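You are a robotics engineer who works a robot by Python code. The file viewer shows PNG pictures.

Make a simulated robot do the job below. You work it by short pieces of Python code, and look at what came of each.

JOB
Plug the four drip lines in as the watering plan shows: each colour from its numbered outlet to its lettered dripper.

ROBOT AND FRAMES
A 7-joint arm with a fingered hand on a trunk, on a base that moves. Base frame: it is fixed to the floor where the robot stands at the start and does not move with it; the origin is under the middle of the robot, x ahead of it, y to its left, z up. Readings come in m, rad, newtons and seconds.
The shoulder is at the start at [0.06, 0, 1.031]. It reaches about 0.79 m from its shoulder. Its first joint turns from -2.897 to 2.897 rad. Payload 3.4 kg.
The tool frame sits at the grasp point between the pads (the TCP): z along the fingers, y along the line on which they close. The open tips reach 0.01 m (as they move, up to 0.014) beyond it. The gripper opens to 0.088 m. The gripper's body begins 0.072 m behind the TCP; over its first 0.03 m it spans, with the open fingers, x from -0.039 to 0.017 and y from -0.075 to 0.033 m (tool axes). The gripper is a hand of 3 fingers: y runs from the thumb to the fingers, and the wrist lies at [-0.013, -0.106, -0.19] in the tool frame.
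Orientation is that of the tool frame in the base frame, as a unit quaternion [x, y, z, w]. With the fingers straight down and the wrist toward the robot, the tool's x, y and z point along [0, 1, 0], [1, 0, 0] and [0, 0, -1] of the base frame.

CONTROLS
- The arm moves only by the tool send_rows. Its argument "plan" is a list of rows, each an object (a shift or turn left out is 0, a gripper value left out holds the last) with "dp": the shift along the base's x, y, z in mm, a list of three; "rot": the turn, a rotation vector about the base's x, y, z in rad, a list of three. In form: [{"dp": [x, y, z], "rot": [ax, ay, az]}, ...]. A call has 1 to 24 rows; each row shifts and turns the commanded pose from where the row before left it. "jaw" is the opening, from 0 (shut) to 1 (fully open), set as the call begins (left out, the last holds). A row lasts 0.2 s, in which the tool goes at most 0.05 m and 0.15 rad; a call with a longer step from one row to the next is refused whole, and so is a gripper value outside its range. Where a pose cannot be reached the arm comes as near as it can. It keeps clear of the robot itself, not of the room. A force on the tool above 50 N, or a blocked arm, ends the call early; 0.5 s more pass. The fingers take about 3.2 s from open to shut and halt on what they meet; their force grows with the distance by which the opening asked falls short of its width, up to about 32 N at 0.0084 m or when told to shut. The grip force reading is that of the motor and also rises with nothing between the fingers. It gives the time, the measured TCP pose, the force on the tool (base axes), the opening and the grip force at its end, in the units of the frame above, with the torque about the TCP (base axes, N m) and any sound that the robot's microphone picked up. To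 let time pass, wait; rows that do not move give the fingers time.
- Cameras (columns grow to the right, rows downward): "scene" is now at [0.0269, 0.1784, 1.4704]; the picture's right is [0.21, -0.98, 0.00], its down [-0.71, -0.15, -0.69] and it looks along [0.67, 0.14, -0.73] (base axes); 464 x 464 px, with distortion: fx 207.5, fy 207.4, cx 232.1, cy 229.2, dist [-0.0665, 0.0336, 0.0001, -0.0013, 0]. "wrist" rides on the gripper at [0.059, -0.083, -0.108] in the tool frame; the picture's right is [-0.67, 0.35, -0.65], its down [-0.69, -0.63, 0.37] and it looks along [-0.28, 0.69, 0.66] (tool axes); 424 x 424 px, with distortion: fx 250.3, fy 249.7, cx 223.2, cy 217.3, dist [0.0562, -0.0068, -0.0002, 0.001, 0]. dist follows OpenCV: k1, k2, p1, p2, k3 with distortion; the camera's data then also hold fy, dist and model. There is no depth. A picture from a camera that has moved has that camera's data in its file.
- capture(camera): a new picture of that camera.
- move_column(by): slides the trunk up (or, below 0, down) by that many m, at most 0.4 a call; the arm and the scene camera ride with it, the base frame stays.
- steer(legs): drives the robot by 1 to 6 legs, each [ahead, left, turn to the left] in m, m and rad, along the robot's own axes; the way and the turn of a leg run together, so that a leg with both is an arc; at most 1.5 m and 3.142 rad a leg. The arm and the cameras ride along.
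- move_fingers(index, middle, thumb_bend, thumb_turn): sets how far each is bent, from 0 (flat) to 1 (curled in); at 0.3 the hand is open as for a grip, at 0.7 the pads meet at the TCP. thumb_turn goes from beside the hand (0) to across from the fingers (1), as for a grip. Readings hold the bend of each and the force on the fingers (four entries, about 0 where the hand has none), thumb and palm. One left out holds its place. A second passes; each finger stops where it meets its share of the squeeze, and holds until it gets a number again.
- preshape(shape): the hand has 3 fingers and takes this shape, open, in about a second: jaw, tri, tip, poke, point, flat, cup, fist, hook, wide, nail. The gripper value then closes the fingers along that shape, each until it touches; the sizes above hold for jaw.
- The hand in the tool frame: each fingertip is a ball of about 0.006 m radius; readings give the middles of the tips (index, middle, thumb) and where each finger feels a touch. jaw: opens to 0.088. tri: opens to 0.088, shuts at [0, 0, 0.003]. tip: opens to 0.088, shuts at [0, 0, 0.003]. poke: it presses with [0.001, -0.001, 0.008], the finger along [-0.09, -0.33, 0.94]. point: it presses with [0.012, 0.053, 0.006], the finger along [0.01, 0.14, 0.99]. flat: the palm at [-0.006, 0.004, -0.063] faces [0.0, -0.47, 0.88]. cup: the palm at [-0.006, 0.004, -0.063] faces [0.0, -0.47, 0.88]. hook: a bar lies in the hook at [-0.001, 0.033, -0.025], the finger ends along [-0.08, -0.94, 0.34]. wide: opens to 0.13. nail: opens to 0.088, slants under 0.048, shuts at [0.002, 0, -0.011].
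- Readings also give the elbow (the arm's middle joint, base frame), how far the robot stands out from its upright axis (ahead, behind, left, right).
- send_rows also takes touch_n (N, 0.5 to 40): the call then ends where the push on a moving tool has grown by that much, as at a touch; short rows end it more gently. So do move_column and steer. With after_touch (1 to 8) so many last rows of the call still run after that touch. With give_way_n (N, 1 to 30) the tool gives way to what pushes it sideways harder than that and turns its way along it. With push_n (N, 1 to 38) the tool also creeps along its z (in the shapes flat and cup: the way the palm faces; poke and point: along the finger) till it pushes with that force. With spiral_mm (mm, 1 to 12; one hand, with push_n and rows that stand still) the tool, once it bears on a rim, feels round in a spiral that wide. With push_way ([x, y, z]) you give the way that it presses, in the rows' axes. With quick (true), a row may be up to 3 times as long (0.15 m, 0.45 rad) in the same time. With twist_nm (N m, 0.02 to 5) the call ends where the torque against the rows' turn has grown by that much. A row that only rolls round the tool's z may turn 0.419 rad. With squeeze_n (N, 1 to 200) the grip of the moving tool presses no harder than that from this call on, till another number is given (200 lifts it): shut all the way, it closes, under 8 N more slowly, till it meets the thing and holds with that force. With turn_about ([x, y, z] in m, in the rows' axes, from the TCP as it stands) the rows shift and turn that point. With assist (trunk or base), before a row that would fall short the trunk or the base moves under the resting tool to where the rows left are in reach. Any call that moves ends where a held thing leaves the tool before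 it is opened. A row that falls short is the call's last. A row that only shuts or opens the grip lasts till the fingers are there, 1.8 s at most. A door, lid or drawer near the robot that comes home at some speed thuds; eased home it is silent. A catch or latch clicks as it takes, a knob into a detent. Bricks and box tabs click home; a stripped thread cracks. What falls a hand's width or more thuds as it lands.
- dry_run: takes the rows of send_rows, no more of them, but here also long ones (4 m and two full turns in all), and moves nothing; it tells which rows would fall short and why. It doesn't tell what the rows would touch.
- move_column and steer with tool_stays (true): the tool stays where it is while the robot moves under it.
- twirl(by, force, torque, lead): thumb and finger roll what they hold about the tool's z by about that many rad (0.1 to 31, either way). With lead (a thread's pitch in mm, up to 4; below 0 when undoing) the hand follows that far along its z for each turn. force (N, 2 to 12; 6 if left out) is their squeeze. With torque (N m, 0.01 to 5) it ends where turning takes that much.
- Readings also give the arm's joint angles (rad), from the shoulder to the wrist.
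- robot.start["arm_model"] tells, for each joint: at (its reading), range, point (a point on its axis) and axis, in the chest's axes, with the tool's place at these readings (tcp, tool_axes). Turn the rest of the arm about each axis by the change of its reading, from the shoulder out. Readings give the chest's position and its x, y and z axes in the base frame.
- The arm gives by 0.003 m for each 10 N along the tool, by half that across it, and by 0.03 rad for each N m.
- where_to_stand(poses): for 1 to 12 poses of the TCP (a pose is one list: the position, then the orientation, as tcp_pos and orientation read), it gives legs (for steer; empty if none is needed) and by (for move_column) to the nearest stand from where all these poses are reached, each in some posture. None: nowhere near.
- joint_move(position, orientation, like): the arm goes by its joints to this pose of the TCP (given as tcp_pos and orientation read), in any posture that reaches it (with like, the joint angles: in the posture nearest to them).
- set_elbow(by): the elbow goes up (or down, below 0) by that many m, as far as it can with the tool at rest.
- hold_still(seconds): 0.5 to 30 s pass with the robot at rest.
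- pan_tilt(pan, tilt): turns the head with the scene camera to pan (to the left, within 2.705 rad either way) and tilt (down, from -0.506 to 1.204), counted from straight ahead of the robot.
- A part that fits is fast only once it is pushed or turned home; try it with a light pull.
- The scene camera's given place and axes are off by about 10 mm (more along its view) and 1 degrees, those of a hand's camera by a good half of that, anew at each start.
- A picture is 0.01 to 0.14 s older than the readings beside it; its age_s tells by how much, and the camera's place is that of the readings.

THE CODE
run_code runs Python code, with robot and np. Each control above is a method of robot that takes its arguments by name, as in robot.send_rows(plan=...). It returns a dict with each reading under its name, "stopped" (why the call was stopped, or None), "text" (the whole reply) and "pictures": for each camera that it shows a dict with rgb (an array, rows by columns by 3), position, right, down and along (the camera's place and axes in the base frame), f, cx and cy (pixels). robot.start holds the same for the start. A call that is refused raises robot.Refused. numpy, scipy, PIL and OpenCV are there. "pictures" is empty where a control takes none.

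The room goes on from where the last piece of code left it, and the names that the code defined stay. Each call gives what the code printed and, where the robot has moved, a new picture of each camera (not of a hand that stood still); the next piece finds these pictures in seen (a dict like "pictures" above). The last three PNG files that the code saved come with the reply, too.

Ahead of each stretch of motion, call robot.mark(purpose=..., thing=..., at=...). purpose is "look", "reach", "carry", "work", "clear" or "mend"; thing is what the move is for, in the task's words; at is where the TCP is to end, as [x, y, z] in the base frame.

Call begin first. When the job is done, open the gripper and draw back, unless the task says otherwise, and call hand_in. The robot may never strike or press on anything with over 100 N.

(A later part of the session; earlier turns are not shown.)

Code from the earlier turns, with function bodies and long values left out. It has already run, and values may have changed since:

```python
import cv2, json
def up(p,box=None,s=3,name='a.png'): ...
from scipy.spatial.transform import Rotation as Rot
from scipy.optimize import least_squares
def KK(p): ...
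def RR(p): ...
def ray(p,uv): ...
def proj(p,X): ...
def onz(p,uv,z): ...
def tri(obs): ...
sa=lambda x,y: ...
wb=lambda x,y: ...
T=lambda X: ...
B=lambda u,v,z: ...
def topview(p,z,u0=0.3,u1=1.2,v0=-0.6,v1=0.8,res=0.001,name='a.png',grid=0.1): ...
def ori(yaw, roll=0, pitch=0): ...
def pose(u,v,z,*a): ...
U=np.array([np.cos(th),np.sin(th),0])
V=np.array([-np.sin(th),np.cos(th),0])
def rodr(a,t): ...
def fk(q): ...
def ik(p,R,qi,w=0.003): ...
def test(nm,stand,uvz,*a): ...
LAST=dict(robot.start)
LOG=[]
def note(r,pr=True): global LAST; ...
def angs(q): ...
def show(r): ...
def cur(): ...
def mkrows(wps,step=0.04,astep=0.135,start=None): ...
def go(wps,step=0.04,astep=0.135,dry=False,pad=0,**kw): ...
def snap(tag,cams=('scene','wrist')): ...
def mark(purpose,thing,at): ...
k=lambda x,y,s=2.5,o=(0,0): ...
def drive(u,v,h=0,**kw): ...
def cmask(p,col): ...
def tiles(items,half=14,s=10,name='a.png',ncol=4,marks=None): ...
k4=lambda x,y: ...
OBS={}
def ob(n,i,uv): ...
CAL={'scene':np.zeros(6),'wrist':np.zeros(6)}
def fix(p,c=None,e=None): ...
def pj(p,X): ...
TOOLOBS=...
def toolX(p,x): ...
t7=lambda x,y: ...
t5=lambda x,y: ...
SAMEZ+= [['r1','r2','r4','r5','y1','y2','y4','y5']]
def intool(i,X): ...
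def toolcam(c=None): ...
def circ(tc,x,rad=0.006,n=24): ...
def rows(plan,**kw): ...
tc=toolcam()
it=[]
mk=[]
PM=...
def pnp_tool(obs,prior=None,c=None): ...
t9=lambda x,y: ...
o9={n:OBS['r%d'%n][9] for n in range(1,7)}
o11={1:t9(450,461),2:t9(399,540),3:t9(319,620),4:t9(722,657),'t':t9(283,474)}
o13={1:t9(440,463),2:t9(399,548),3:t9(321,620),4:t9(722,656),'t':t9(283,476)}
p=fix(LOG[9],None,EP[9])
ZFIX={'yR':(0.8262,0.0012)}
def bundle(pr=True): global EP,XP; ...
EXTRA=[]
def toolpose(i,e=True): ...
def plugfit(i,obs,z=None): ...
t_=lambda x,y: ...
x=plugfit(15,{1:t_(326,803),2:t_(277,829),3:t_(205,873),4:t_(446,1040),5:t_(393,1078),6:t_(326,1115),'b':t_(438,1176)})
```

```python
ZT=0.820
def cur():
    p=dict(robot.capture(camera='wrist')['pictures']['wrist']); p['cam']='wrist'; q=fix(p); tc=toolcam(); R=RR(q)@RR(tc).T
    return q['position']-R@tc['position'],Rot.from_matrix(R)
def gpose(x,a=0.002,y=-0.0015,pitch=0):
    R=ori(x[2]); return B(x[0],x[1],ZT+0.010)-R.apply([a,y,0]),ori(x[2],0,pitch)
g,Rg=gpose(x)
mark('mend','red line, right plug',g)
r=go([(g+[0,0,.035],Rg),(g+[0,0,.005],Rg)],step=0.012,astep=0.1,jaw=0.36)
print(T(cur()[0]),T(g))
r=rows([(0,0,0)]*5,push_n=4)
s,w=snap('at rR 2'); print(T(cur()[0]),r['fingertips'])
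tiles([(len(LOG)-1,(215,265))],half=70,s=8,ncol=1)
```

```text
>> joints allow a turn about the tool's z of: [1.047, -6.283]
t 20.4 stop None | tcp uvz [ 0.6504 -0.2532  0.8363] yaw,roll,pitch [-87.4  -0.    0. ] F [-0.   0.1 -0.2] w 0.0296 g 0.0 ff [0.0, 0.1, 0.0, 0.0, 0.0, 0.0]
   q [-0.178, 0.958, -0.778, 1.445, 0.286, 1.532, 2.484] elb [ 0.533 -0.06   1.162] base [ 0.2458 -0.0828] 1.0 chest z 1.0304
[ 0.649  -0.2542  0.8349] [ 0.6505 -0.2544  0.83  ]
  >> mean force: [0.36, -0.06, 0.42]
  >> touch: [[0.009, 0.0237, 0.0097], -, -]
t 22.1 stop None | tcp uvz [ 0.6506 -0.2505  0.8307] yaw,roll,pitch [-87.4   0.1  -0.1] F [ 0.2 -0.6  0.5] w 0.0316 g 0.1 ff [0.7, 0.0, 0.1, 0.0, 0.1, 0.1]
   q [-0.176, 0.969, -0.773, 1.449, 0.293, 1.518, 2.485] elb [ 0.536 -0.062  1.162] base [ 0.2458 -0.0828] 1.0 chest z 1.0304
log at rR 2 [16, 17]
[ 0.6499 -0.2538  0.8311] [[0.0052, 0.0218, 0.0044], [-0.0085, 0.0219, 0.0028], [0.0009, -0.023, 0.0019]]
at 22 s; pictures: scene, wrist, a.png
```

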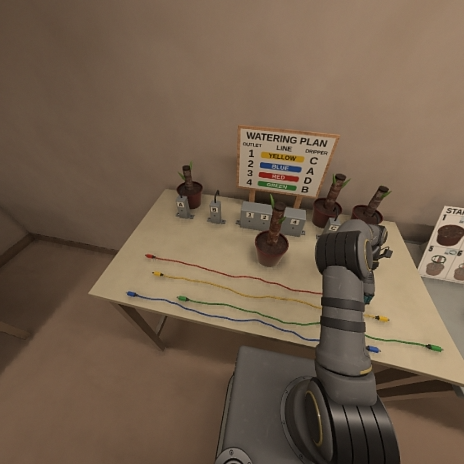

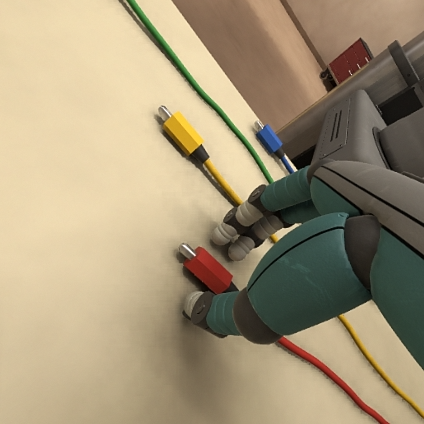

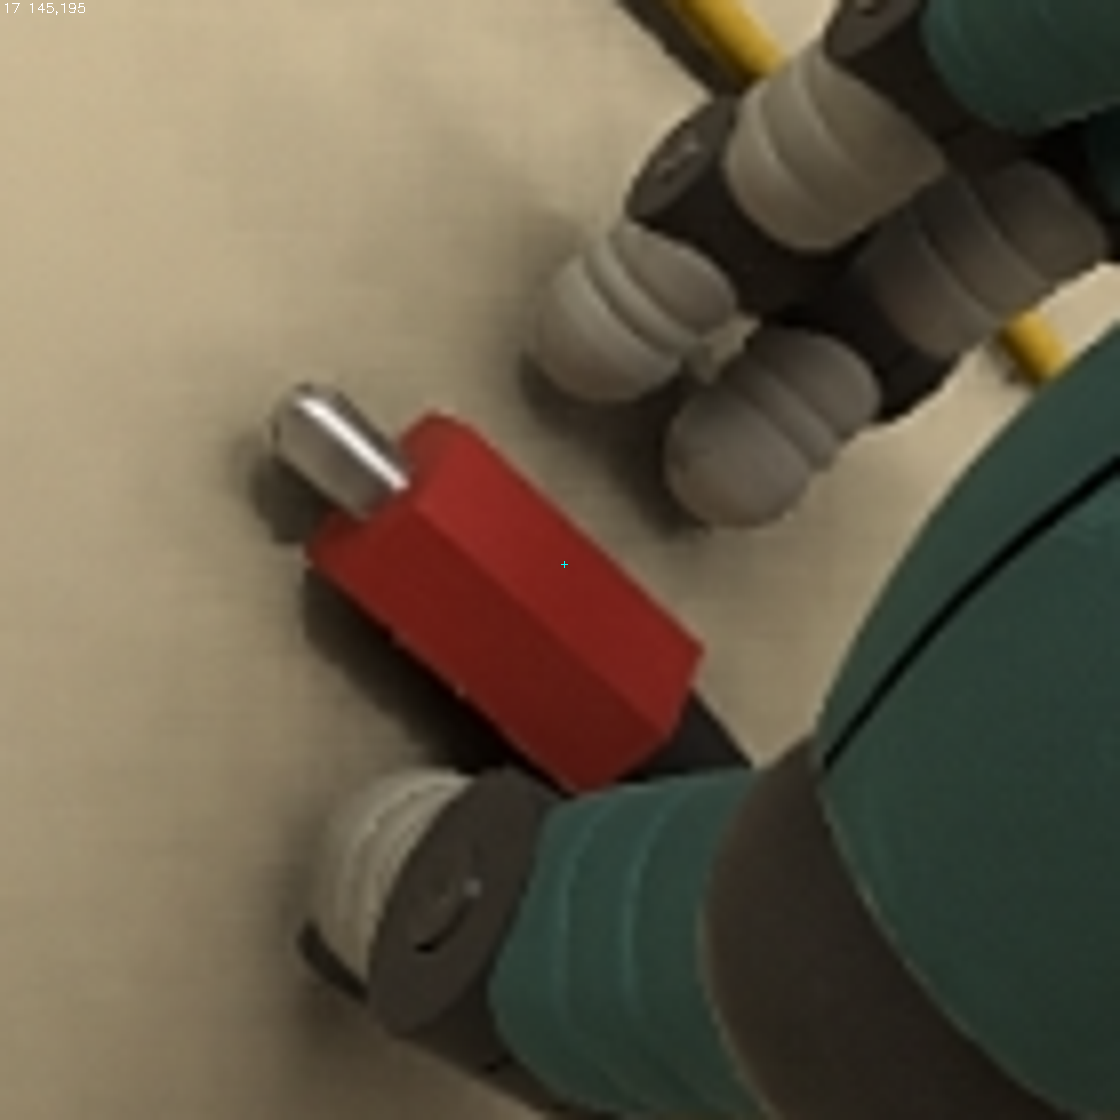

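```python
pnp_tool({1:t9(462,420),2:t9(413,490),3:t9(308,556),4:t9(706,645),5:t9(668,737),6:t9(572,795),'t':t9(298,410)},{2:(0.0035,0.0005)})
r=rows([(0,0,-.7),(0,0,-.6)])
r=rows([(0,0,0)]*2,jaw=0,squeeze_n=12)
r=rows([(0,0,0)]*3)
s,w=snap('closed rR 2'); print(T(cur()[0]),r['fingertips'])
tiles([(len(LOG)-1,(215,265))],half=70,s=8,ncol=1)
```

```text
centre [ 3.5 -2.1  3.7] rpy [-1.2 -1.7  2. ] sd [0.3 0.3 0.4] [1.7 1.  0.7] rms 1.99
  >> touch: [[0.0078, 0.0228, 0.0107], [-0.0062, 0.0203, 0.0098], -]
t 22.7 stop None | tcp uvz [ 0.6497 -0.2523  0.8299] yaw,roll,pitch [-87.4  -0.2  -0. ] F [-0.3 -0.7  5.2] w 0.0327 g 0.1 ff [4.9, 0.5, 0.0, 0.0, 0.1, 0.0]
   q [-0.175, 0.972, -0.773, 1.443, 0.291, 1.522, 2.485] elb [ 0.537 -0.062  1.159] base [ 0.2458 -0.0828] 1.0 chest z 1.0305
  >> mean force: [-1.28, -0.6, 6.84]
  >> touch: [[0.0053, 0.0067, 0.0024], [-0.0095, 0.0067, 0.0025], [0.0018, -0.0097, 0.0052]]
t 24.5 stop None | tcp uvz [ 0.6499 -0.2523  0.83  ] yaw,roll,pitch [-87.4   0.1  -0.1] F [-0.7 -0.5  5.5] w 0.0084 g 11.7 ff [8.1, 3.8, 0.1, 0.1, 17.4, 0.0]
   q [-0.175, 0.97, -0.773, 1.445, 0.293, 1.518, 2.485] elb [ 0.536 -0.062  1.158] base [ 0.2458 -0.0828] 1.0 chest z 1.0304
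  >> mean force: [-0.67, -0.36, 5.92]
  >> touch: [[0.0049, 0.0063, 0.003], [-0.0093, 0.006, 0.0027], [0.0015, -0.0096, 0.0052]]
t 25.2 stop None | tcp uvz [ 0.6499 -0.2522  0.83  ] yaw,roll,pitch [-87.4   0.1  -0.1] F [ 0.5 -0.   5.9] w 0.0082 g 12.1 ff [8.0, 4.1, 0.0, 0.1, 16.3, 0.1]
   q [-0.175, 0.97, -0.773, 1.447, 0.293, 1.518, 2.485] elb [ 0.536 -0.062  1.158] base [ 0.2458 -0.0828] 1.0 chest z 1.0304
log closed rR 2 [18, 19]
[ 0.6498 -0.2536  0.8287] [[0.0048, 0.0096, 0.0037], [-0.0105, 0.009, 0.0025], [0.0018, -0.0116, 0.003]]
at 25 s; pictures: scene, wrist, a.png
```

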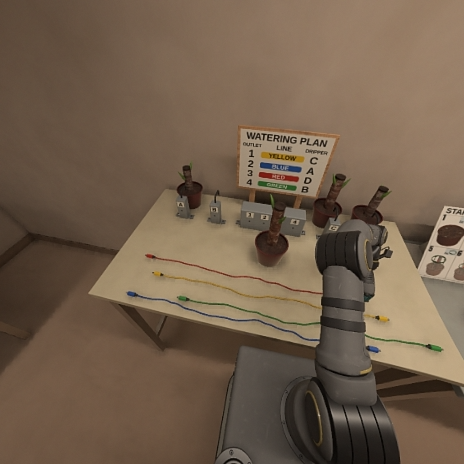

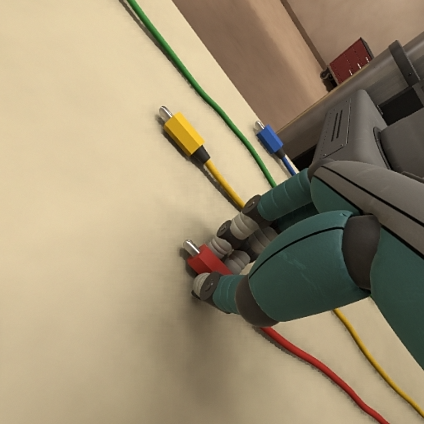

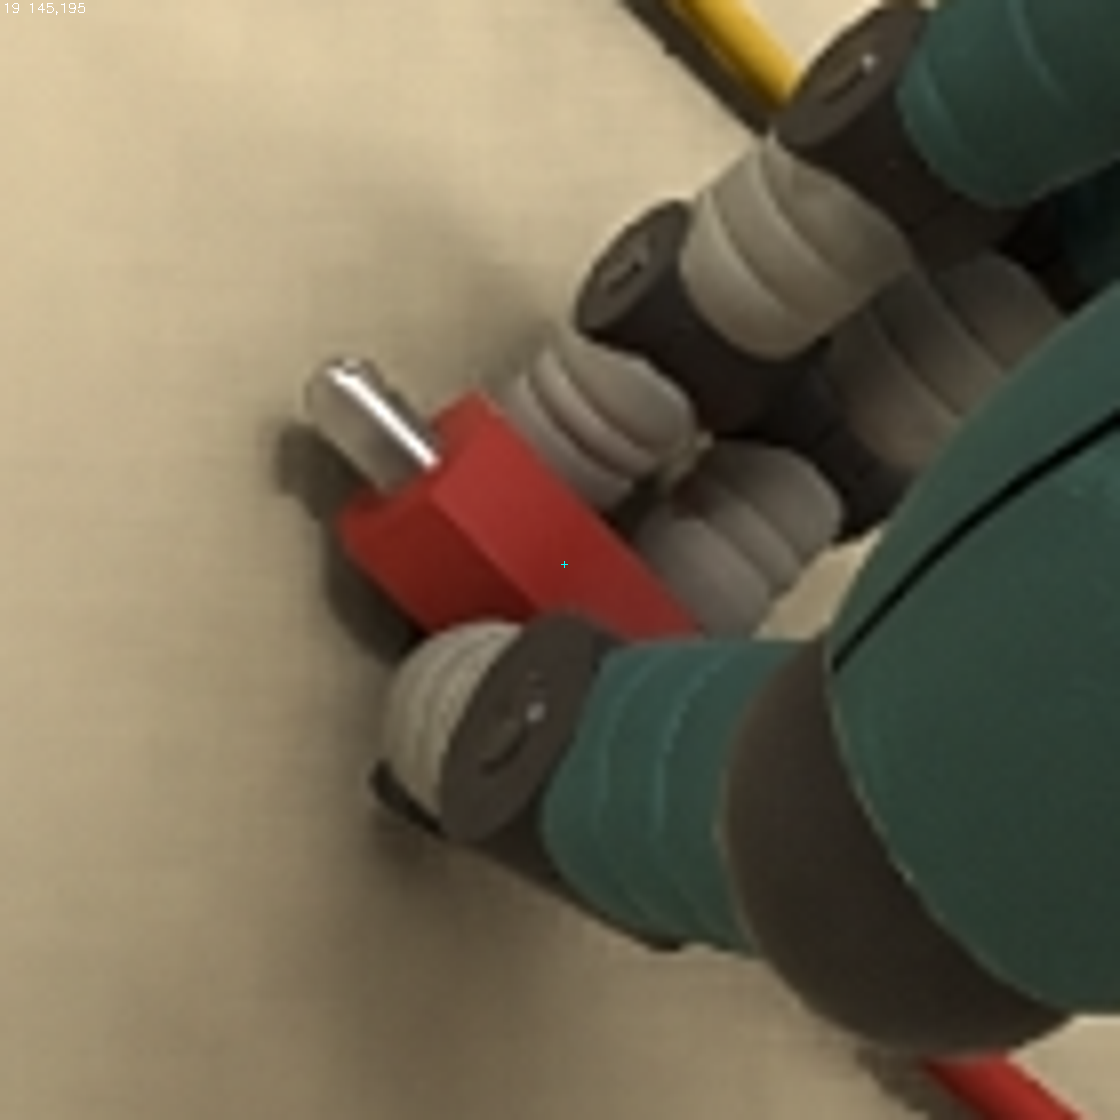

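```python
mark('carry','red line, right plug to dripper D',B(.875,-.325,.872))
r=rows([(0,0,4),(0,0,8),(0,0,8),(0,0,8)])
s,w=snap('lift rR 2'); print(T(cur()[0]),r['fingertips'])
tiles([(len(LOG)-1,(215,265))],half=70,s=8,ncol=1)
```

```text
>> touch: [[0.0049, 0.0068, 0.0023], [-0.0093, 0.0065, 0.0012], [0.0, -0.0076, 0.0044]]
t 26.5 stop None | tcp uvz [ 0.6487 -0.2531  0.8566] yaw,roll,pitch [-87.4  -0.    0. ] F [ 0.4  0.6 -0.7] w 0.0079 g 12.0 ff [7.3, 3.9, 0.1, 0.1, 10.9, 0.1]
   q [-0.192, 0.915, -0.799, 1.45, 0.265, 1.567, 2.477] elb [ 0.528 -0.061  1.171] base [ 0.2458 -0.0828] 1.0 chest z 1.0304
log lift rR 2 [20, 21]
[ 0.649  -0.2536  0.8546] [[0.0048, 0.0096, 0.0037], [-0.0105, 0.009, 0.0025], [0.0018, -0.0116, 0.003]]
at 27 s; pictures: scene, wrist, a.png
```

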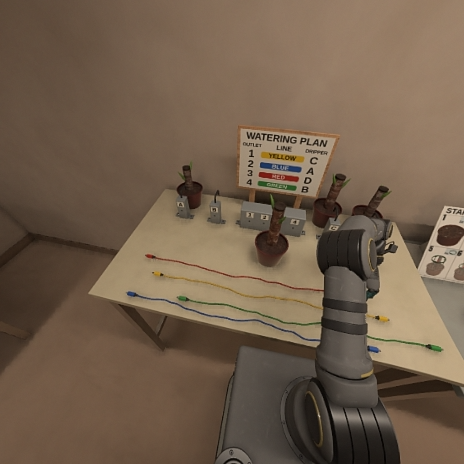

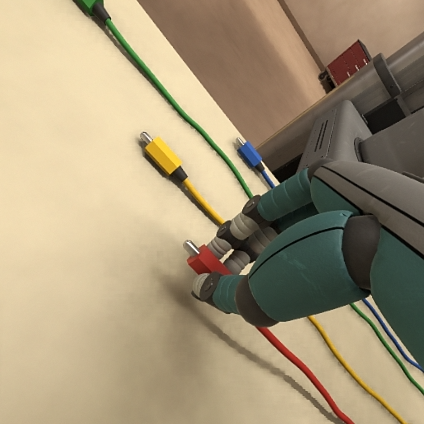

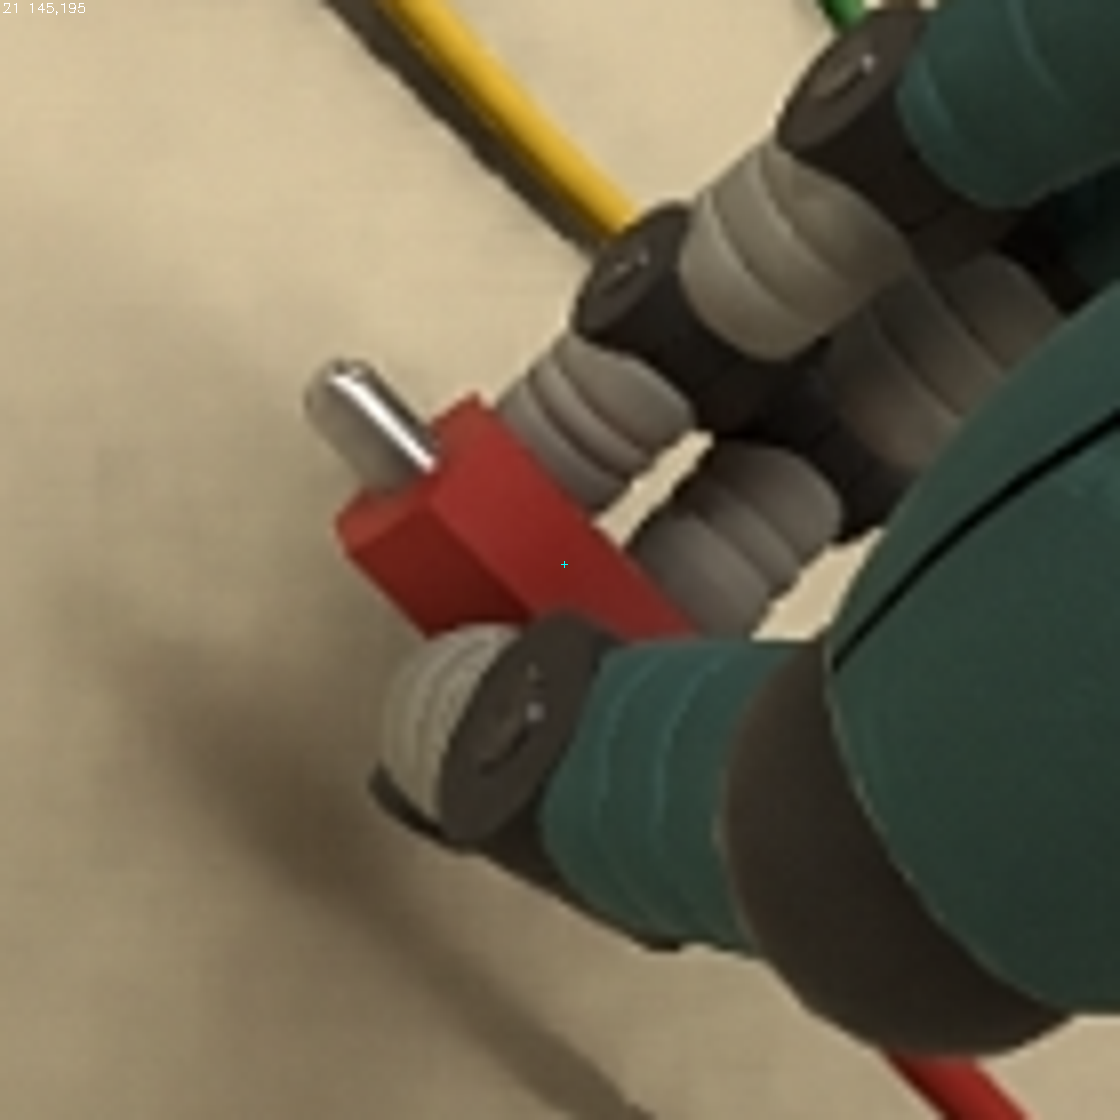

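```python
r=go([(B(.69,-.29,.872),ori(-50)),(B(.755,-.30,.876),ori(1))],step=0.02,astep=0.11)
if not r['stopped']:
    r=drive(0.263,-0.103)
s,w=snap('before D'); print(T(cur()[0]))
up(w,None,2.5,'b.png'); up(s,(100,150,464,400),3.5,'a.png')
```

```text
>> touch: [[0.0042, 0.0076, 0.003], [-0.0104, 0.0056, 0.0026], [0.0004, -0.0086, 0.0035]]
  >> joints allow a turn about the tool's z of: [1.222, -3.142]
t 30.3 stop None | tcp uvz [ 0.7573 -0.2981  0.8783] yaw,roll,pitch [ 0.9 -0.   0.1] F [-1.3 -0.5 -0.2] w 0.0073 g 11.9 ff [6.8, 4.2, 0.0, 0.0, 10.9, 0.0]
   q [-0.243, 0.74, -0.691, 1.576, -0.253, 0.784, 1.473] elb [ 0.498 -0.055  1.206] base [ 0.2458 -0.0828] 1.0 chest z 1.0304
  >> touch: [[0.0041, 0.007, 0.0029], [-0.0097, 0.0066, 0.0015], [0.0005, -0.0074, 0.0046]]
t 31.3 stop None | tcp uvz [ 0.7715 -0.3266  0.8794] yaw,roll,pitch [-0.  -0.1  0.1] F [-0.6  0.8 -0.6] w 0.0073 g 11.8 ff [6.7, 4.5, 0.0, 0.0, 11.1, 0.1]
   q [-0.243, 0.74, -0.691, 1.576, -0.253, 0.784, 1.473] elb [ 0.517 -0.079  1.206] base [ 0.2616 -0.0991] 0.1 chest z 1.0307
log before D [22, 23]
[ 0.7708 -0.3299  0.8786]
at 31 s; pictures: scene, wrist, b.png, a.png
```

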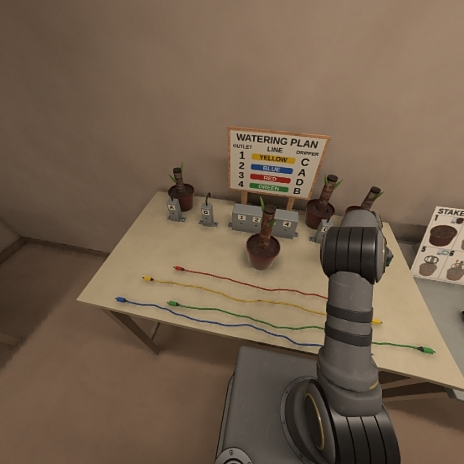

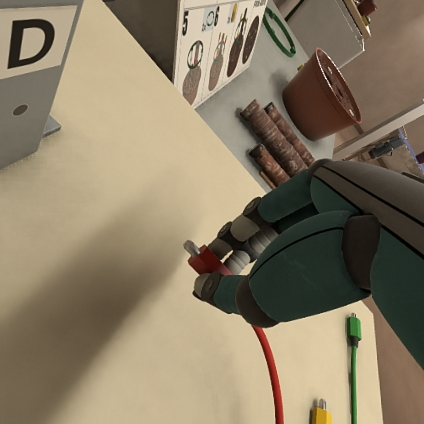

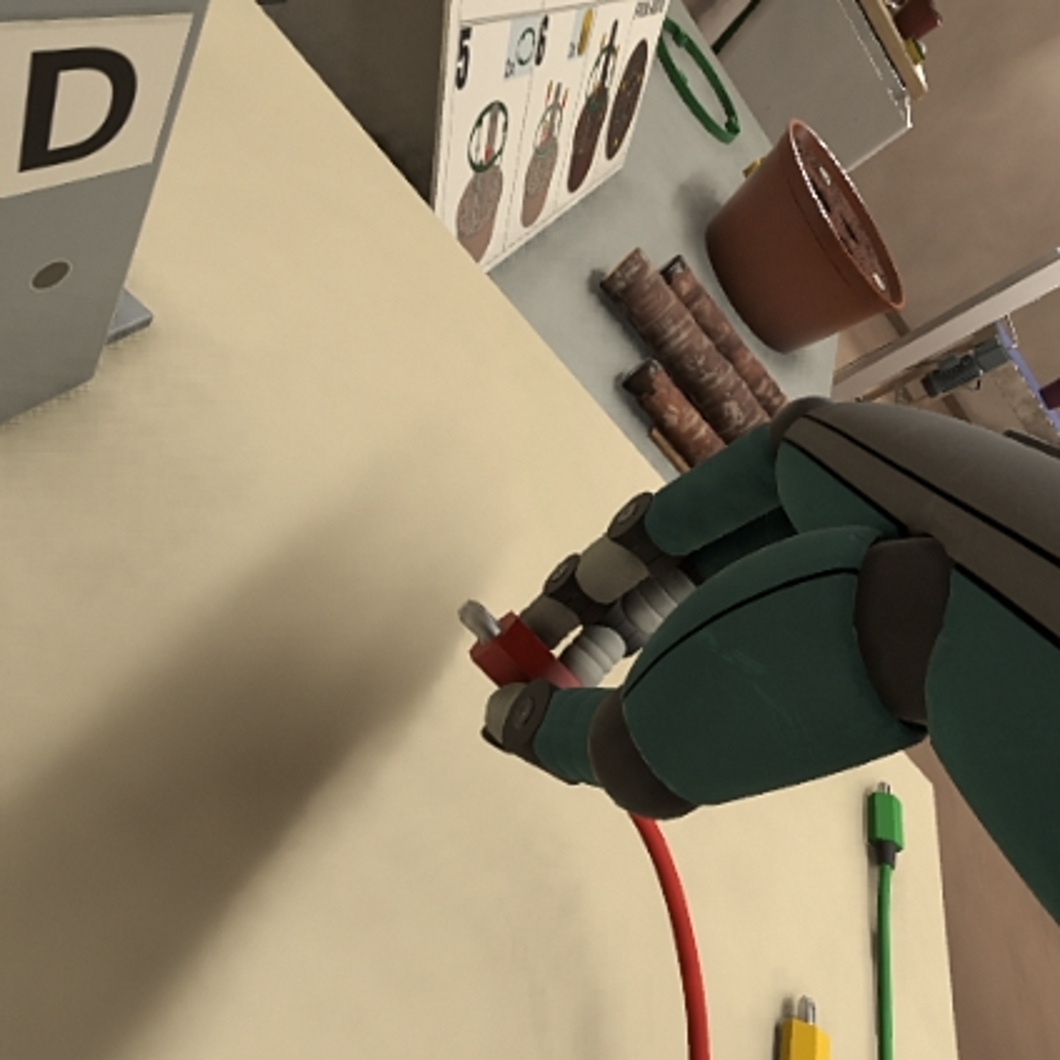

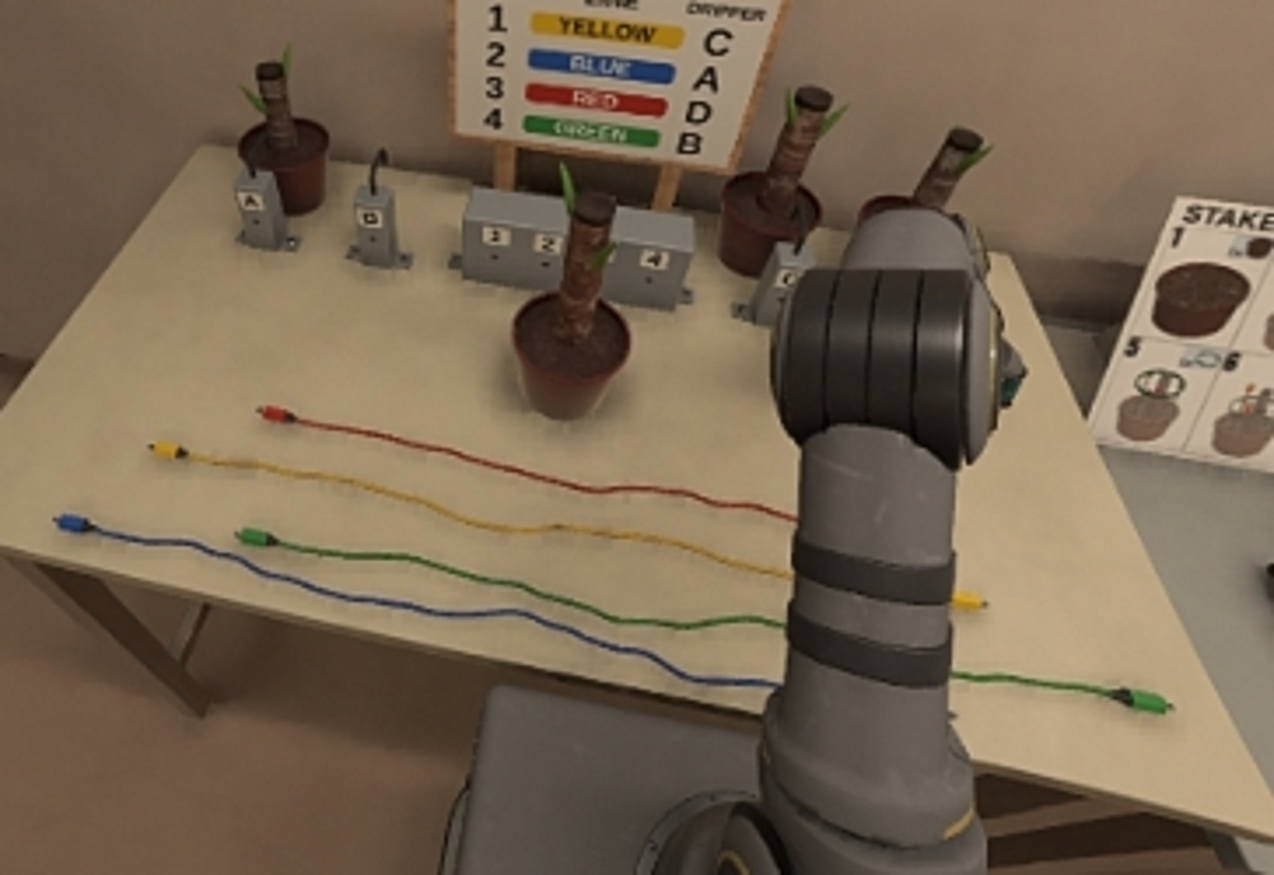

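```python
def gain(p,g=1.5):
    q=dict(p); q['rgb']=np.clip(np.asarray(p['rgb']).astype(float)*g,0,255); return q
tiles([(23,(32,110)),(23,(32,155)),(gain(LOG[23],1.6),(205,260)),(23,(353,328))],half=32,s=10,ncol=2)
tiles([(0,sa(908,386)),(2,sa(908,386)),(8,(368,243)),(10,(368,243)),(22,(323,235)),(16,(332,236))],half=18,s=11,ncol=3,name='b.png')
```

```text
at 31 s; pictures: a.png, b.png
```

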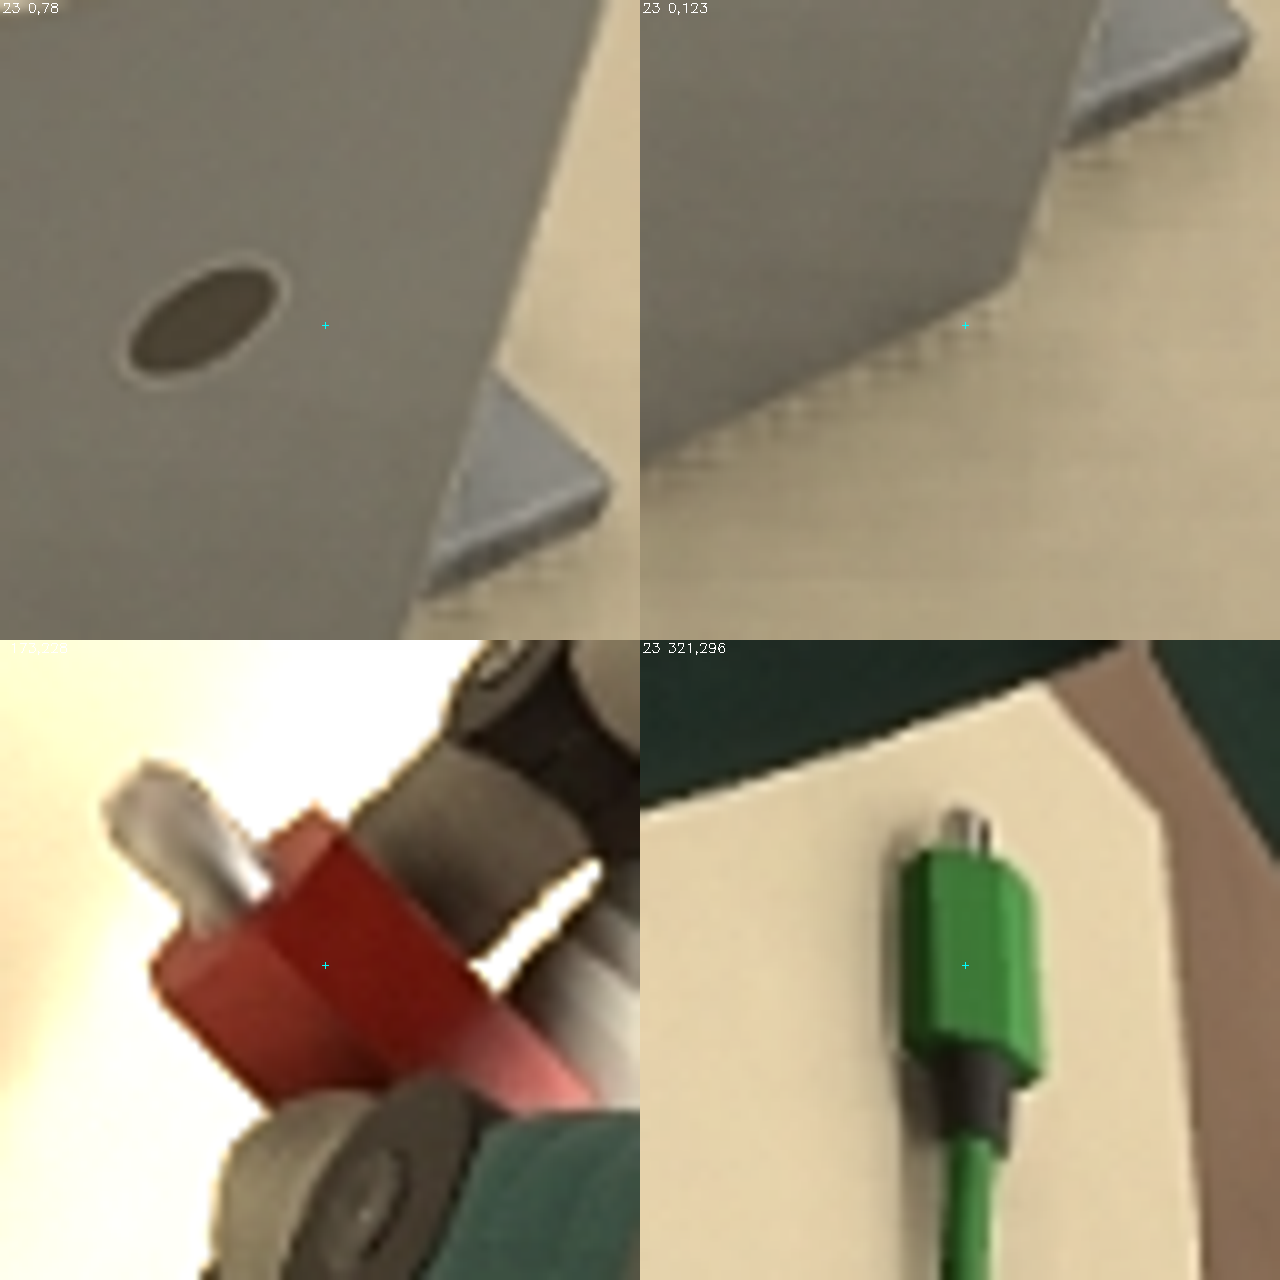

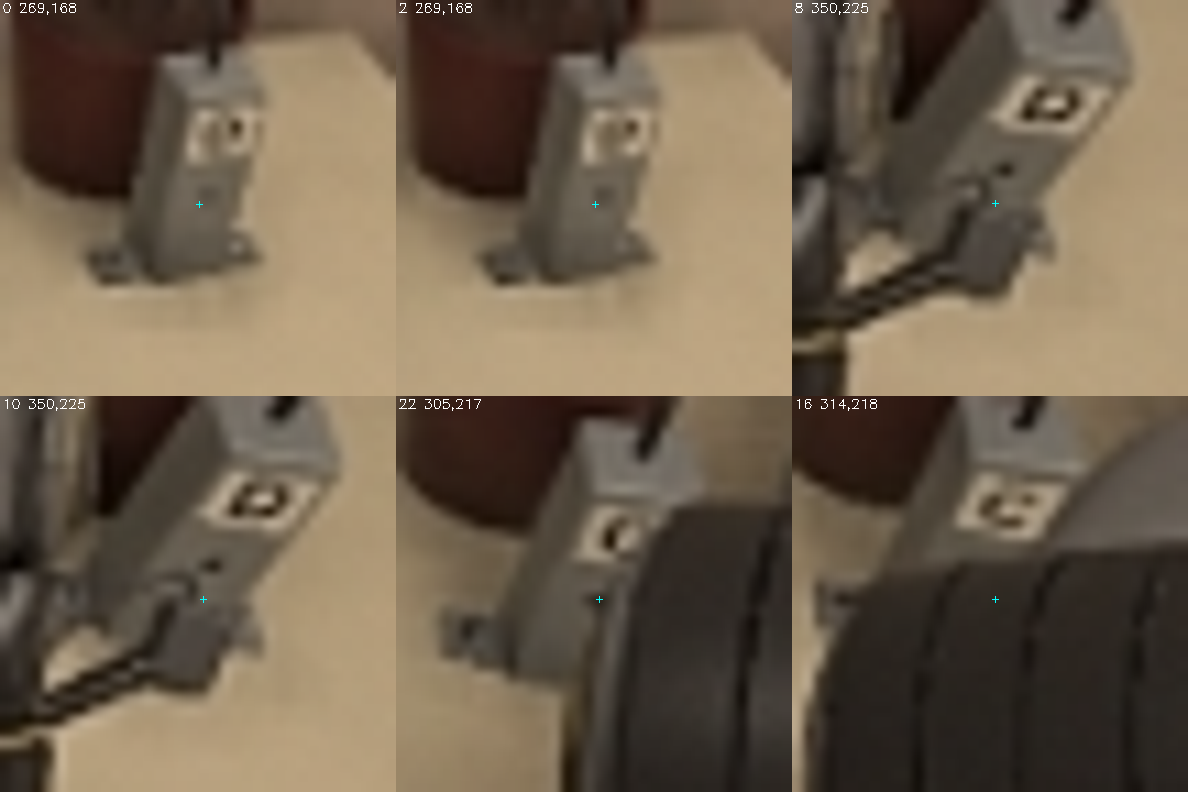

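```python
ob('hD',23,k(203,321,10,(0,78))); ob('hD',0,k(208,194,11,(269,168))); ob('hD',8,k(1005-792,169,11,(350,225)))
for n in ('holeA','holeB','h1','h2','h4','green L','gR','yL','bL','cFL','signBL','signTR'): ob(n,8,OBS[n][4])
ob('gR',23,k(971-640,968-640,10,(321,296))); ob('cFR',23,k(1162-640,815-640,10,(321,296)))
print(cv2.phaseCorrelate(LOG[4]['rgb'][120:320,90:300].mean(2),LOG[8]['rgb'][120:320,90:300].mean(2)))
bundle(['hD','h4','h1','h2','hC','holeA','holeB','yR','cFR','cFL'])
def onu(p,uv,u):
    o,d=ray(p,uv); return o+d*(u-o@U)/(d@U)
for e in (None,EP[23]):
    p=fix(LOG[23],None,e)
    a=T(onz(p,k(0,468,10,(0,123)),ZT)); b=T(onz(p,k(365,288,10,(0,123)),ZT)); uf=(a[0]+b[0])/2
    print(a,b,'hole',T(onu(p,OBS['hD'][23],uf)),'edge',T(onu(p,k(607,0,10,(0,78)),uf)),T(onu(p,k(400,640,10,(0,78)),uf)),'ends',T(onu(p,k(129,361,10,(0,78)),uf)),T(onu(p,k(277,279,10,(0,78)),uf)))
    print('label',T(onu(p,k(0,200),uf)),T(onu(p,k(153,162),uf)),T(onu(p,k(193,13),uf)))
def inhand(obs,lines=(),prior=None,draw=None):
    tc=toolcam(); M=np.array([PM[n] for n in obs]); uv=np.array(list(obs.values()))
    def f(x):
        R=Rot.from_euler('xyz',x[3:]); r=[((pj(tc,R.apply(M)+x[:3])-uv)/0.5).ravel()]
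        for (a,b),q in lines:
            e=pj(tc,R.apply([PM[a],PM[b]])+x[:3]); d=e[1]-e[0]; d/=np.linalg.norm(d); w_=np.array(q)-e[0]; r.append([(d[0]*w_[1]-d[1]*w_[0])/0.3])
        if prior: r.append(np.array([(x[i]-m)/s for i,(m,s) in prior.items()]))
        return np.concatenate(r)
    so=least_squares(f,np.zeros(6),x_scale=[.001]*3+[.05]*3); sd=np.sqrt(np.diag(np.linalg.inv(so.jac.T@so.jac))); x=so.x; R=Rot.from_euler('xyz',x[3:])
    print('centre',(x[:3]*1e3).round(1),'rpy',np.degrees(x[3:]).round(1),'sd',(sd[:3]*1e3).round(1),np.degrees(sd[3:]).round(1),'tip',((R.apply(PM['t'])+x[:3])*1e3).round(1),'res',so.fun.round(1)); return x
t_=lambda x,y:k(x,y-640,10,(173,228))
o={0:t_(315,802),1:t_(343,828),2:t_(255,921),3:t_(158,993),'t':t_(128,790)}
ln=[((1,4),t_(600,1098)),((1,4),t_(480,972)),((2,5),t_(395,1070)),((3,6),t_(268,1112))]
inhand(o,ln); xh=inhand(o,ln,{1:(-.0003,.0003),5:(np.radians(4),np.radians(2))})
```

```text
((-0.03696786849866385, -0.0057708947231560614), 0.8630067729112578)
0 rms 0.26 [ 0.  -0.1  0.1 -0.5  0.6  0.2] [('cFR', array([ 1. , -0.1]))]
1 rms 0.21 [-0.1 -0.3 -0.1  0.1  0.   0. ] []
2 rms 0.28 [-0.1 -0.2  0.2  0.7  0.1  0.3] []
4 rms 0.20 [ 0.1  0.3  0.1  0.1 -0.2  0.1] []
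5 rms 0.31 [ 0.1 -0.9  0.2  1.1  0.  -0.2] []
7 rms 0.35 [-0.1  0.4  0.4 -0.   0.3  0.9] [('r1', array([1.3, 0.7]))]
8 rms 0.20 [-0.1  0.1 -0.4 -0.1 -0.3 -0.4] []
9 rms 0.27 [-0.  -0.2 -0.5  0.3 -0.7 -1.2] []
13 rms 0.35 [-0.5 -0.2 -0.2 -0.1 -0.4 -0.2] [('y2', array([-1.1,  0.7]))]
15 rms 0.12 [ 0.1  0.3  0.1 -0.4  0.3  0.2] []
23 rms 0.44 [-0.4  0.3 -0.4 -0.8 -0.2  0.4] []
tool 3 [1.1446 0.5751]
tool 3 [0.6125 0.2031]
{'scene': array([-0.0023,  0.0078, -0.0041,  0.0095,  0.0148,  0.006 ]), 'wrist': array([ 0.0006, -0.0009,  0.0089, -0.0028, -0.0013, -0.001 ])} [0.003  0.0028 0.0021 0.0036 0.0034 0.0026 0.0008 0.0008 0.0008 0.0026 0.0028 0.0028]
holeA [0.8881 0.4535 0.87  ] [3.4 3.2 2.7]
holeB [0.8875 0.303  0.8699] [3.4 2.6 2.7]
h1 [0.8866 0.1531 0.8699] [3.4 2.1 2.7]
h2 [0.8872 0.0913 0.8698] [3.4 2.  2.7]
hC [ 0.8887 -0.1782  0.87  ] [4.7 2.3 2.7]
h4 [ 0.8849 -0.0272  0.8699] [3.5 1.7 2.7]
yR [ 0.5899 -0.321   0.8262] [0.9 1.  0.9]
cFL [0.4728 0.6364 0.818 ] [2.4 3.2 1.6]
cFR [ 0.4645 -0.5086  0.8181] [1.6 2.3 1.5]
hD [ 0.8846 -0.327   0.87  ] [2.5 1.5 2.7]
[ 0.8858 -0.3246  0.82  ] [ 0.8858 -0.3466  0.82  ] hole [ 0.8858 -0.3296  0.8674] edge [ 0.8858 -0.3473  0.8805] [ 0.8858 -0.3468  0.8303] ends [ 0.8858 -0.3263  0.8664] [ 0.8858 -0.3329  0.8686]
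label [ 0.8858 -0.3192  0.8885] [ 0.8858 -0.3454  0.8886] [ 0.8858 -0.3449  0.9152]
[ 0.8859 -0.3238  0.82  ] [ 0.8859 -0.3458  0.82  ] hole [ 0.8859 -0.3288  0.8673] edge [ 0.8859 -0.3465  0.8804] [ 0.8859 -0.3461  0.8303] ends [ 0.8859 -0.3256  0.8663] [ 0.8859 -0.3321  0.8685]
label [ 0.8859 -0.3185  0.8885] [ 0.8859 -0.3447  0.8885] [ 0.8859 -0.3442  0.9151]
centre [ 3.1 -1.6  2. ] rpy [-9.1 -2.1  5.5] sd [0.5 1.  1.3] [1.5 1.5 1.2] tip [22.8  0.3  2.7] res [ 0.  -0.5 -1.1 -1.3  0.2  0.5 -0.8  0.9  1.9  0.3 -0.2 -0.1  0.6 -0.3]
centre [ 2.6 -0.4  3.5] rpy [-9.8 -1.5  4.7] sd [0.3 0.3 0.4] [1.4 1.4 1. ] tip [22.3  1.2  4. ] res [-0.3 -0.7 -1.5 -1.1  0.1  0.7 -0.6  0.6  2.   0.6 -0.3 -0.4  0.5  0.5 -0.3  0.4]
at 31 s; pictures: none, as the robot has not moved
```

```python
def ipose(hole,xh,gap,roll=0,tilt=0,yaw=0):
    Rh=Rot.from_euler('xyz',[0,xh[4],xh[5]]); tip=Rh.apply(PM['t'])+xh[:3]
    R=ori(yaw,roll,tilt)*Rh.inv(); return B(hole[0]-gap,hole[1],hole[2])-R.apply(tip),R
def tipnow(xh):
    p,R=cur(); Rh=Rot.from_euler('xyz',xh[3:]); return T(p+R.apply(Rh.apply(PM['t'])+xh[:3])),T(R.apply(Rh.apply([1,0,0])))
HD=np.array([.8858,-.3293,.8673]); xh[1]-=.0002; xh[2]-=.0003
a,Ra=ipose(HD,xh,0.004); a0,_=ipose(HD,xh,0.02)
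r=go([(a0,Ra),(a,Ra)],step=0.012)
s,w=snap('at D'); print(tipnow(xh),T(cur()[0]),T(a))
up(gain(w,1.2),(40,100,320,340),4,'b.png')
```

```text
>> touch: [[0.0041, 0.0072, 0.003], [-0.0099, 0.0055, 0.0025], [-0.0001, -0.0076, 0.0042]]
  >> joints allow a turn about the tool's z of: [0.349, -2.269]
t 33.7 stop None | tcp uvz [ 0.8594 -0.3274  0.8703] yaw,roll,pitch [ 4.8 -0.3  1.6] F [-0.1 -0.2  0.1] w 0.0073 g 12.2 ff [6.8, 4.3, 0.0, 0.0, 11.0, 0.0]
   q [-0.08, 0.997, -0.578, 1.094, -0.171, 0.915, 1.382] elb [ 0.555 -0.106  1.152] base [ 0.2616 -0.0991] 0.1 chest z 1.0307
log at D [24, 25]
(array([ 0.8802, -0.3292,  0.8669]), array([1.    , 0.0016, 0.0001])) [ 0.8578 -0.33    0.87  ] [ 0.8594 -0.3301  0.8704]
at 34 s; pictures: scene, wrist, b.png
```

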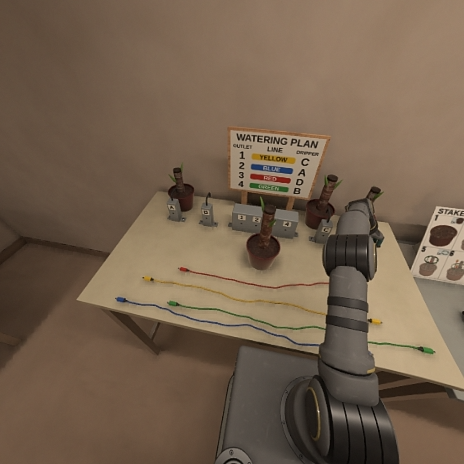

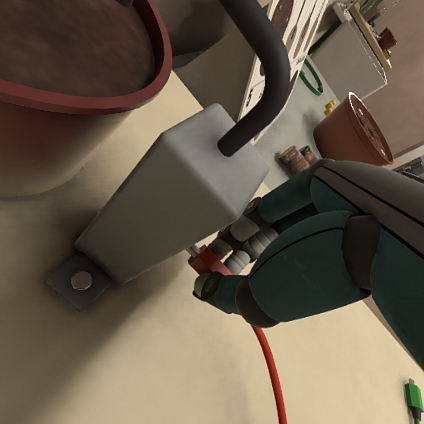

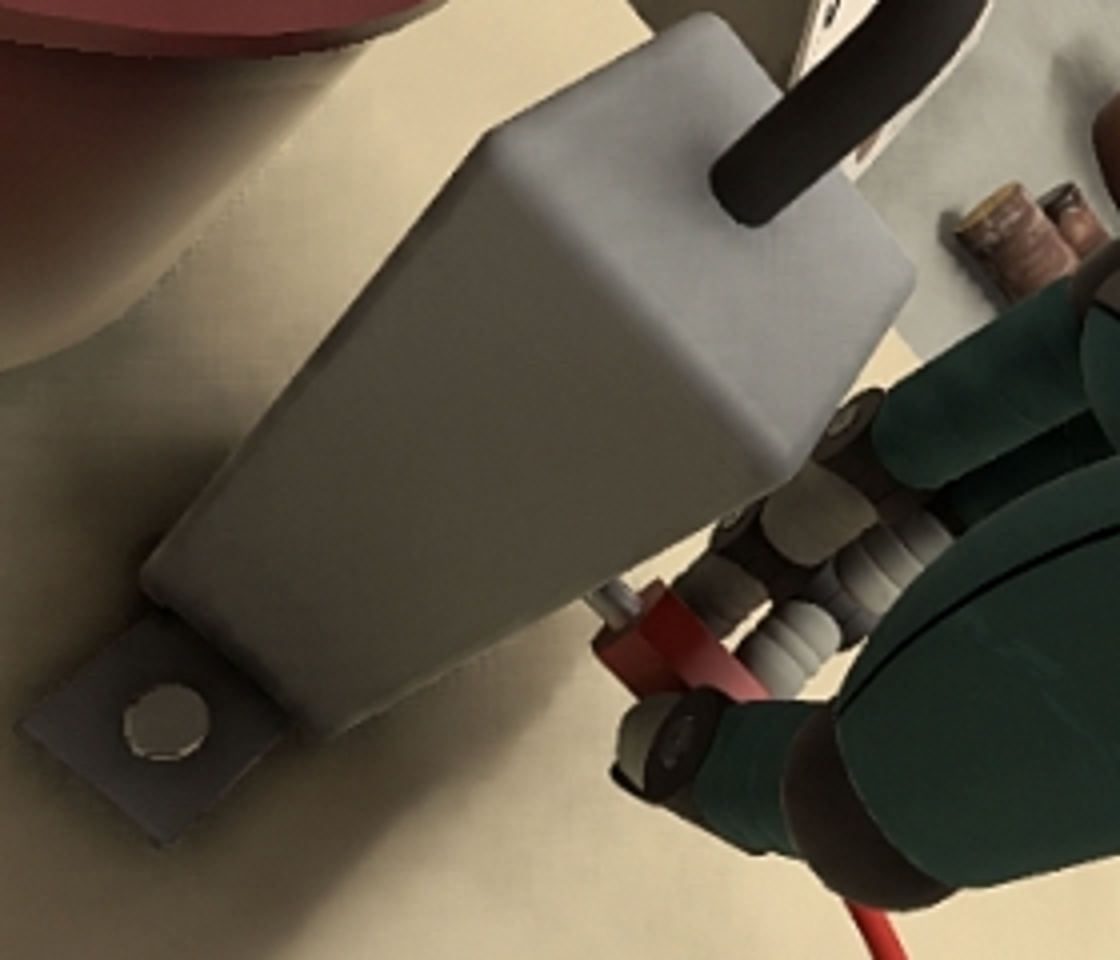

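```python
t_=lambda x,y:k(x,y,4,(40,100)); p=fix(LOG[25])
def onv(p,uv,v):
    o,d=ray(p,uv); return o+d*(v-o@V)/(d@V)
print('bottom',T(onz(p,t_(327,742),ZT)),T(onz(p,t_(143,585),ZT)),'screw',T(onz(p,t_(166,720),ZT+.006)))
print('front-left edge',T(onv(p,t_(780,487),-.3118)),T(onv(p,t_(500,643),-.3118)))
for z in (.92,.925,.93): print(z,'tube',T(onz(p,t_(741,194),z)),[T(onz(p,t_(*c),z))[:2] for c in [(790,470),(917,275),(715,10),(490,135)]])
```

```text
bottom [ 0.8842 -0.3092  0.82  ] [ 0.918  -0.3086  0.82  ] screw [ 0.9024 -0.2956  0.826 ]
front-left edge [ 0.8835 -0.3118  0.9182] [ 0.8836 -0.3118  0.8684]
0.92 tube [ 0.9039 -0.334   0.92  ] [array([ 0.8843, -0.3122]), array([ 0.8841, -0.3511]), array([ 0.9196, -0.3528]), array([ 0.9201, -0.3119])]
0.925 tube [ 0.9041 -0.3261  0.925 ] [array([ 0.8862, -0.3063]), array([ 0.886 , -0.3417]), array([ 0.9183, -0.3431]), array([ 0.9187, -0.3061])]
0.93 tube [ 0.9042 -0.3182  0.93  ] [array([ 0.8882, -0.3005]), array([ 0.888 , -0.3322]), array([ 0.9169, -0.3335]), array([ 0.9173, -0.3003])]
at 34 s; pictures: none, as the robot has not moved
```

```python
mark('work','red line, plug into dripper D',ipose(HD,xh,-0.008)[0])
r=rows([(2,.7,.3)]+[(1.5,0,0)]*8,touch_n=3)
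print(tipnow(xh))
s,w=snap('D touch')
up(gain(w,1.3),(140,190,300,330),6,'b.png')
```

```text
>> touch: [[0.0036, 0.0051, 0.0026], [-0.0104, 0.0055, 0.0019], [-0.0006, -0.0083, 0.0028]]
  >> stopped in row 6: the force on the tool changed by as much as was asked; the commanded pose now lies on the row's line, as far along as the tool got
t 35.5 stop stopped in row 6: the force on the tool changed by as much as was asked; the commanded pose now lies on the row's line, as far along as the tool got | tcp uvz [ 0.8651 -0.3271  0.8705] yaw,roll,pitch [ 4.8 -0.4  1.6] F [-0.9 -0.1 -0.2] w 0.0073 g 12.1 ff [7.0, 4.4, 0.0, 0.0, 11.3, 0.1]
   q [-0.068, 1.019, -0.572, 1.047, -0.166, 0.935, 1.382] elb [ 0.563 -0.102  1.143] base [ 0.2616 -0.0991] 0.1 chest z 1.0307
(array([ 0.8861, -0.3277,  0.867 ]), array([1.    , 0.0004, 0.001 ]))
log D touch [26, 27]
at 35 s; pictures: scene, wrist, b.png
```

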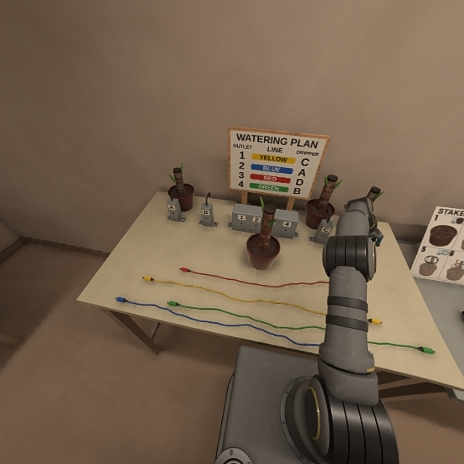

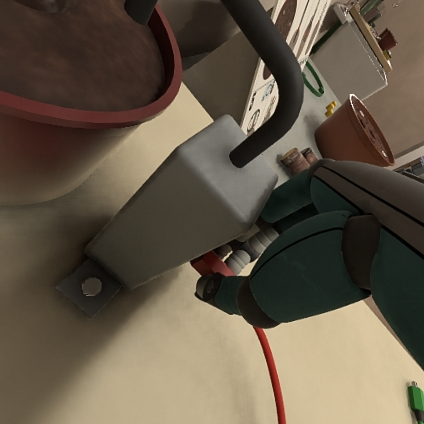

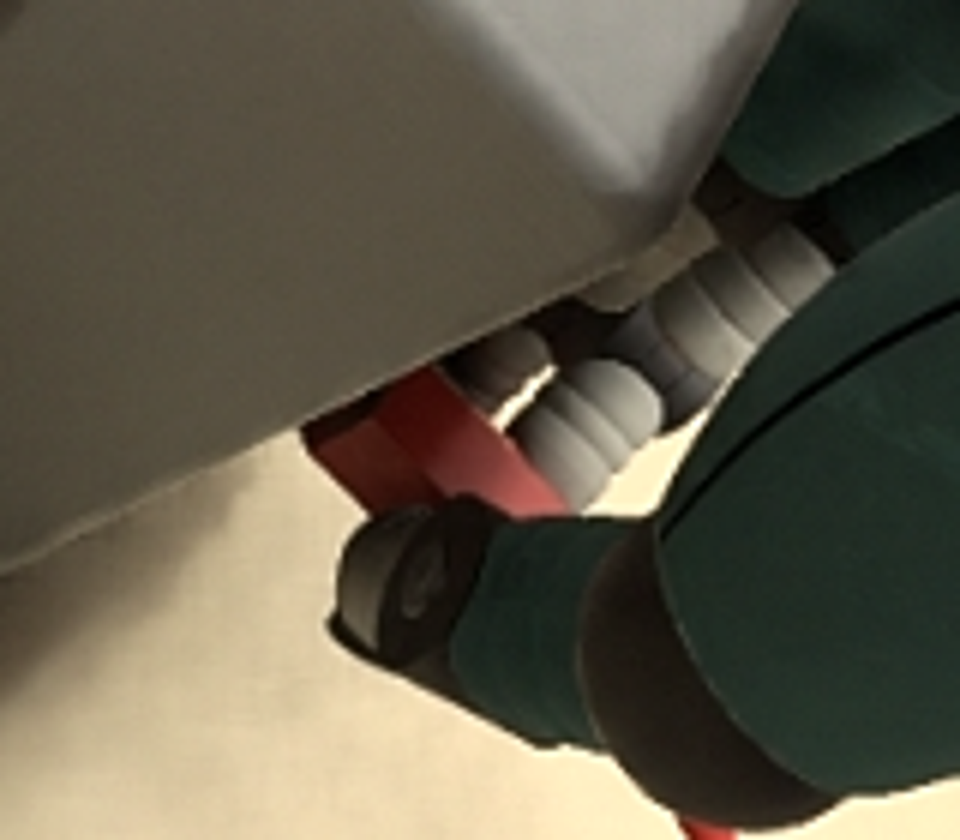

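```python
PU=[float(x) for x in U]
def mf(r):
    for l in r['text'].split('\n'):
        if l.startswith('mean force'): return T(np.array(json.loads(l.split(':')[1])))
r=rows([(0,0,0)]*6,push_n=5,push_way=PU)
print(mf(r),r['wrist_torque'],tipnow(xh))
s,w=snap('D push')
up(gain(w,1.3),(140,190,300,330),6,'b.png')
```

```text
>> mean force: [-2.53, -1.46, -0.55]
  >> touch: [[0.004, 0.0054, 0.0031], [-0.0097, 0.0059, 0.0018], [-0.0003, -0.0077, 0.0047]]
t 36.8 stop None | tcp uvz [ 0.8651 -0.3278  0.8708] yaw,roll,pitch [ 4.7 -0.3  1.3] F [-4.  -0.1 -0.4] w 0.0072 g 11.7 ff [7.0, 4.0, 0.0, 0.0, 11.2, 0.0]
   q [-0.065, 1.028, -0.571, 1.031, -0.164, 0.946, 1.381] elb [ 0.562 -0.107  1.14 ] base [ 0.2616 -0.0991] 0.1 chest z 1.0307
[-2.9077 -0.2794 -0.55  ] [0.0, 0.03, -0.02] (array([ 0.8868, -0.3282,  0.867 ]), array([ 1.    , -0.0007, -0.0022]))
log D push [28, 29]
at 37 s; pictures: scene, wrist, b.png
```

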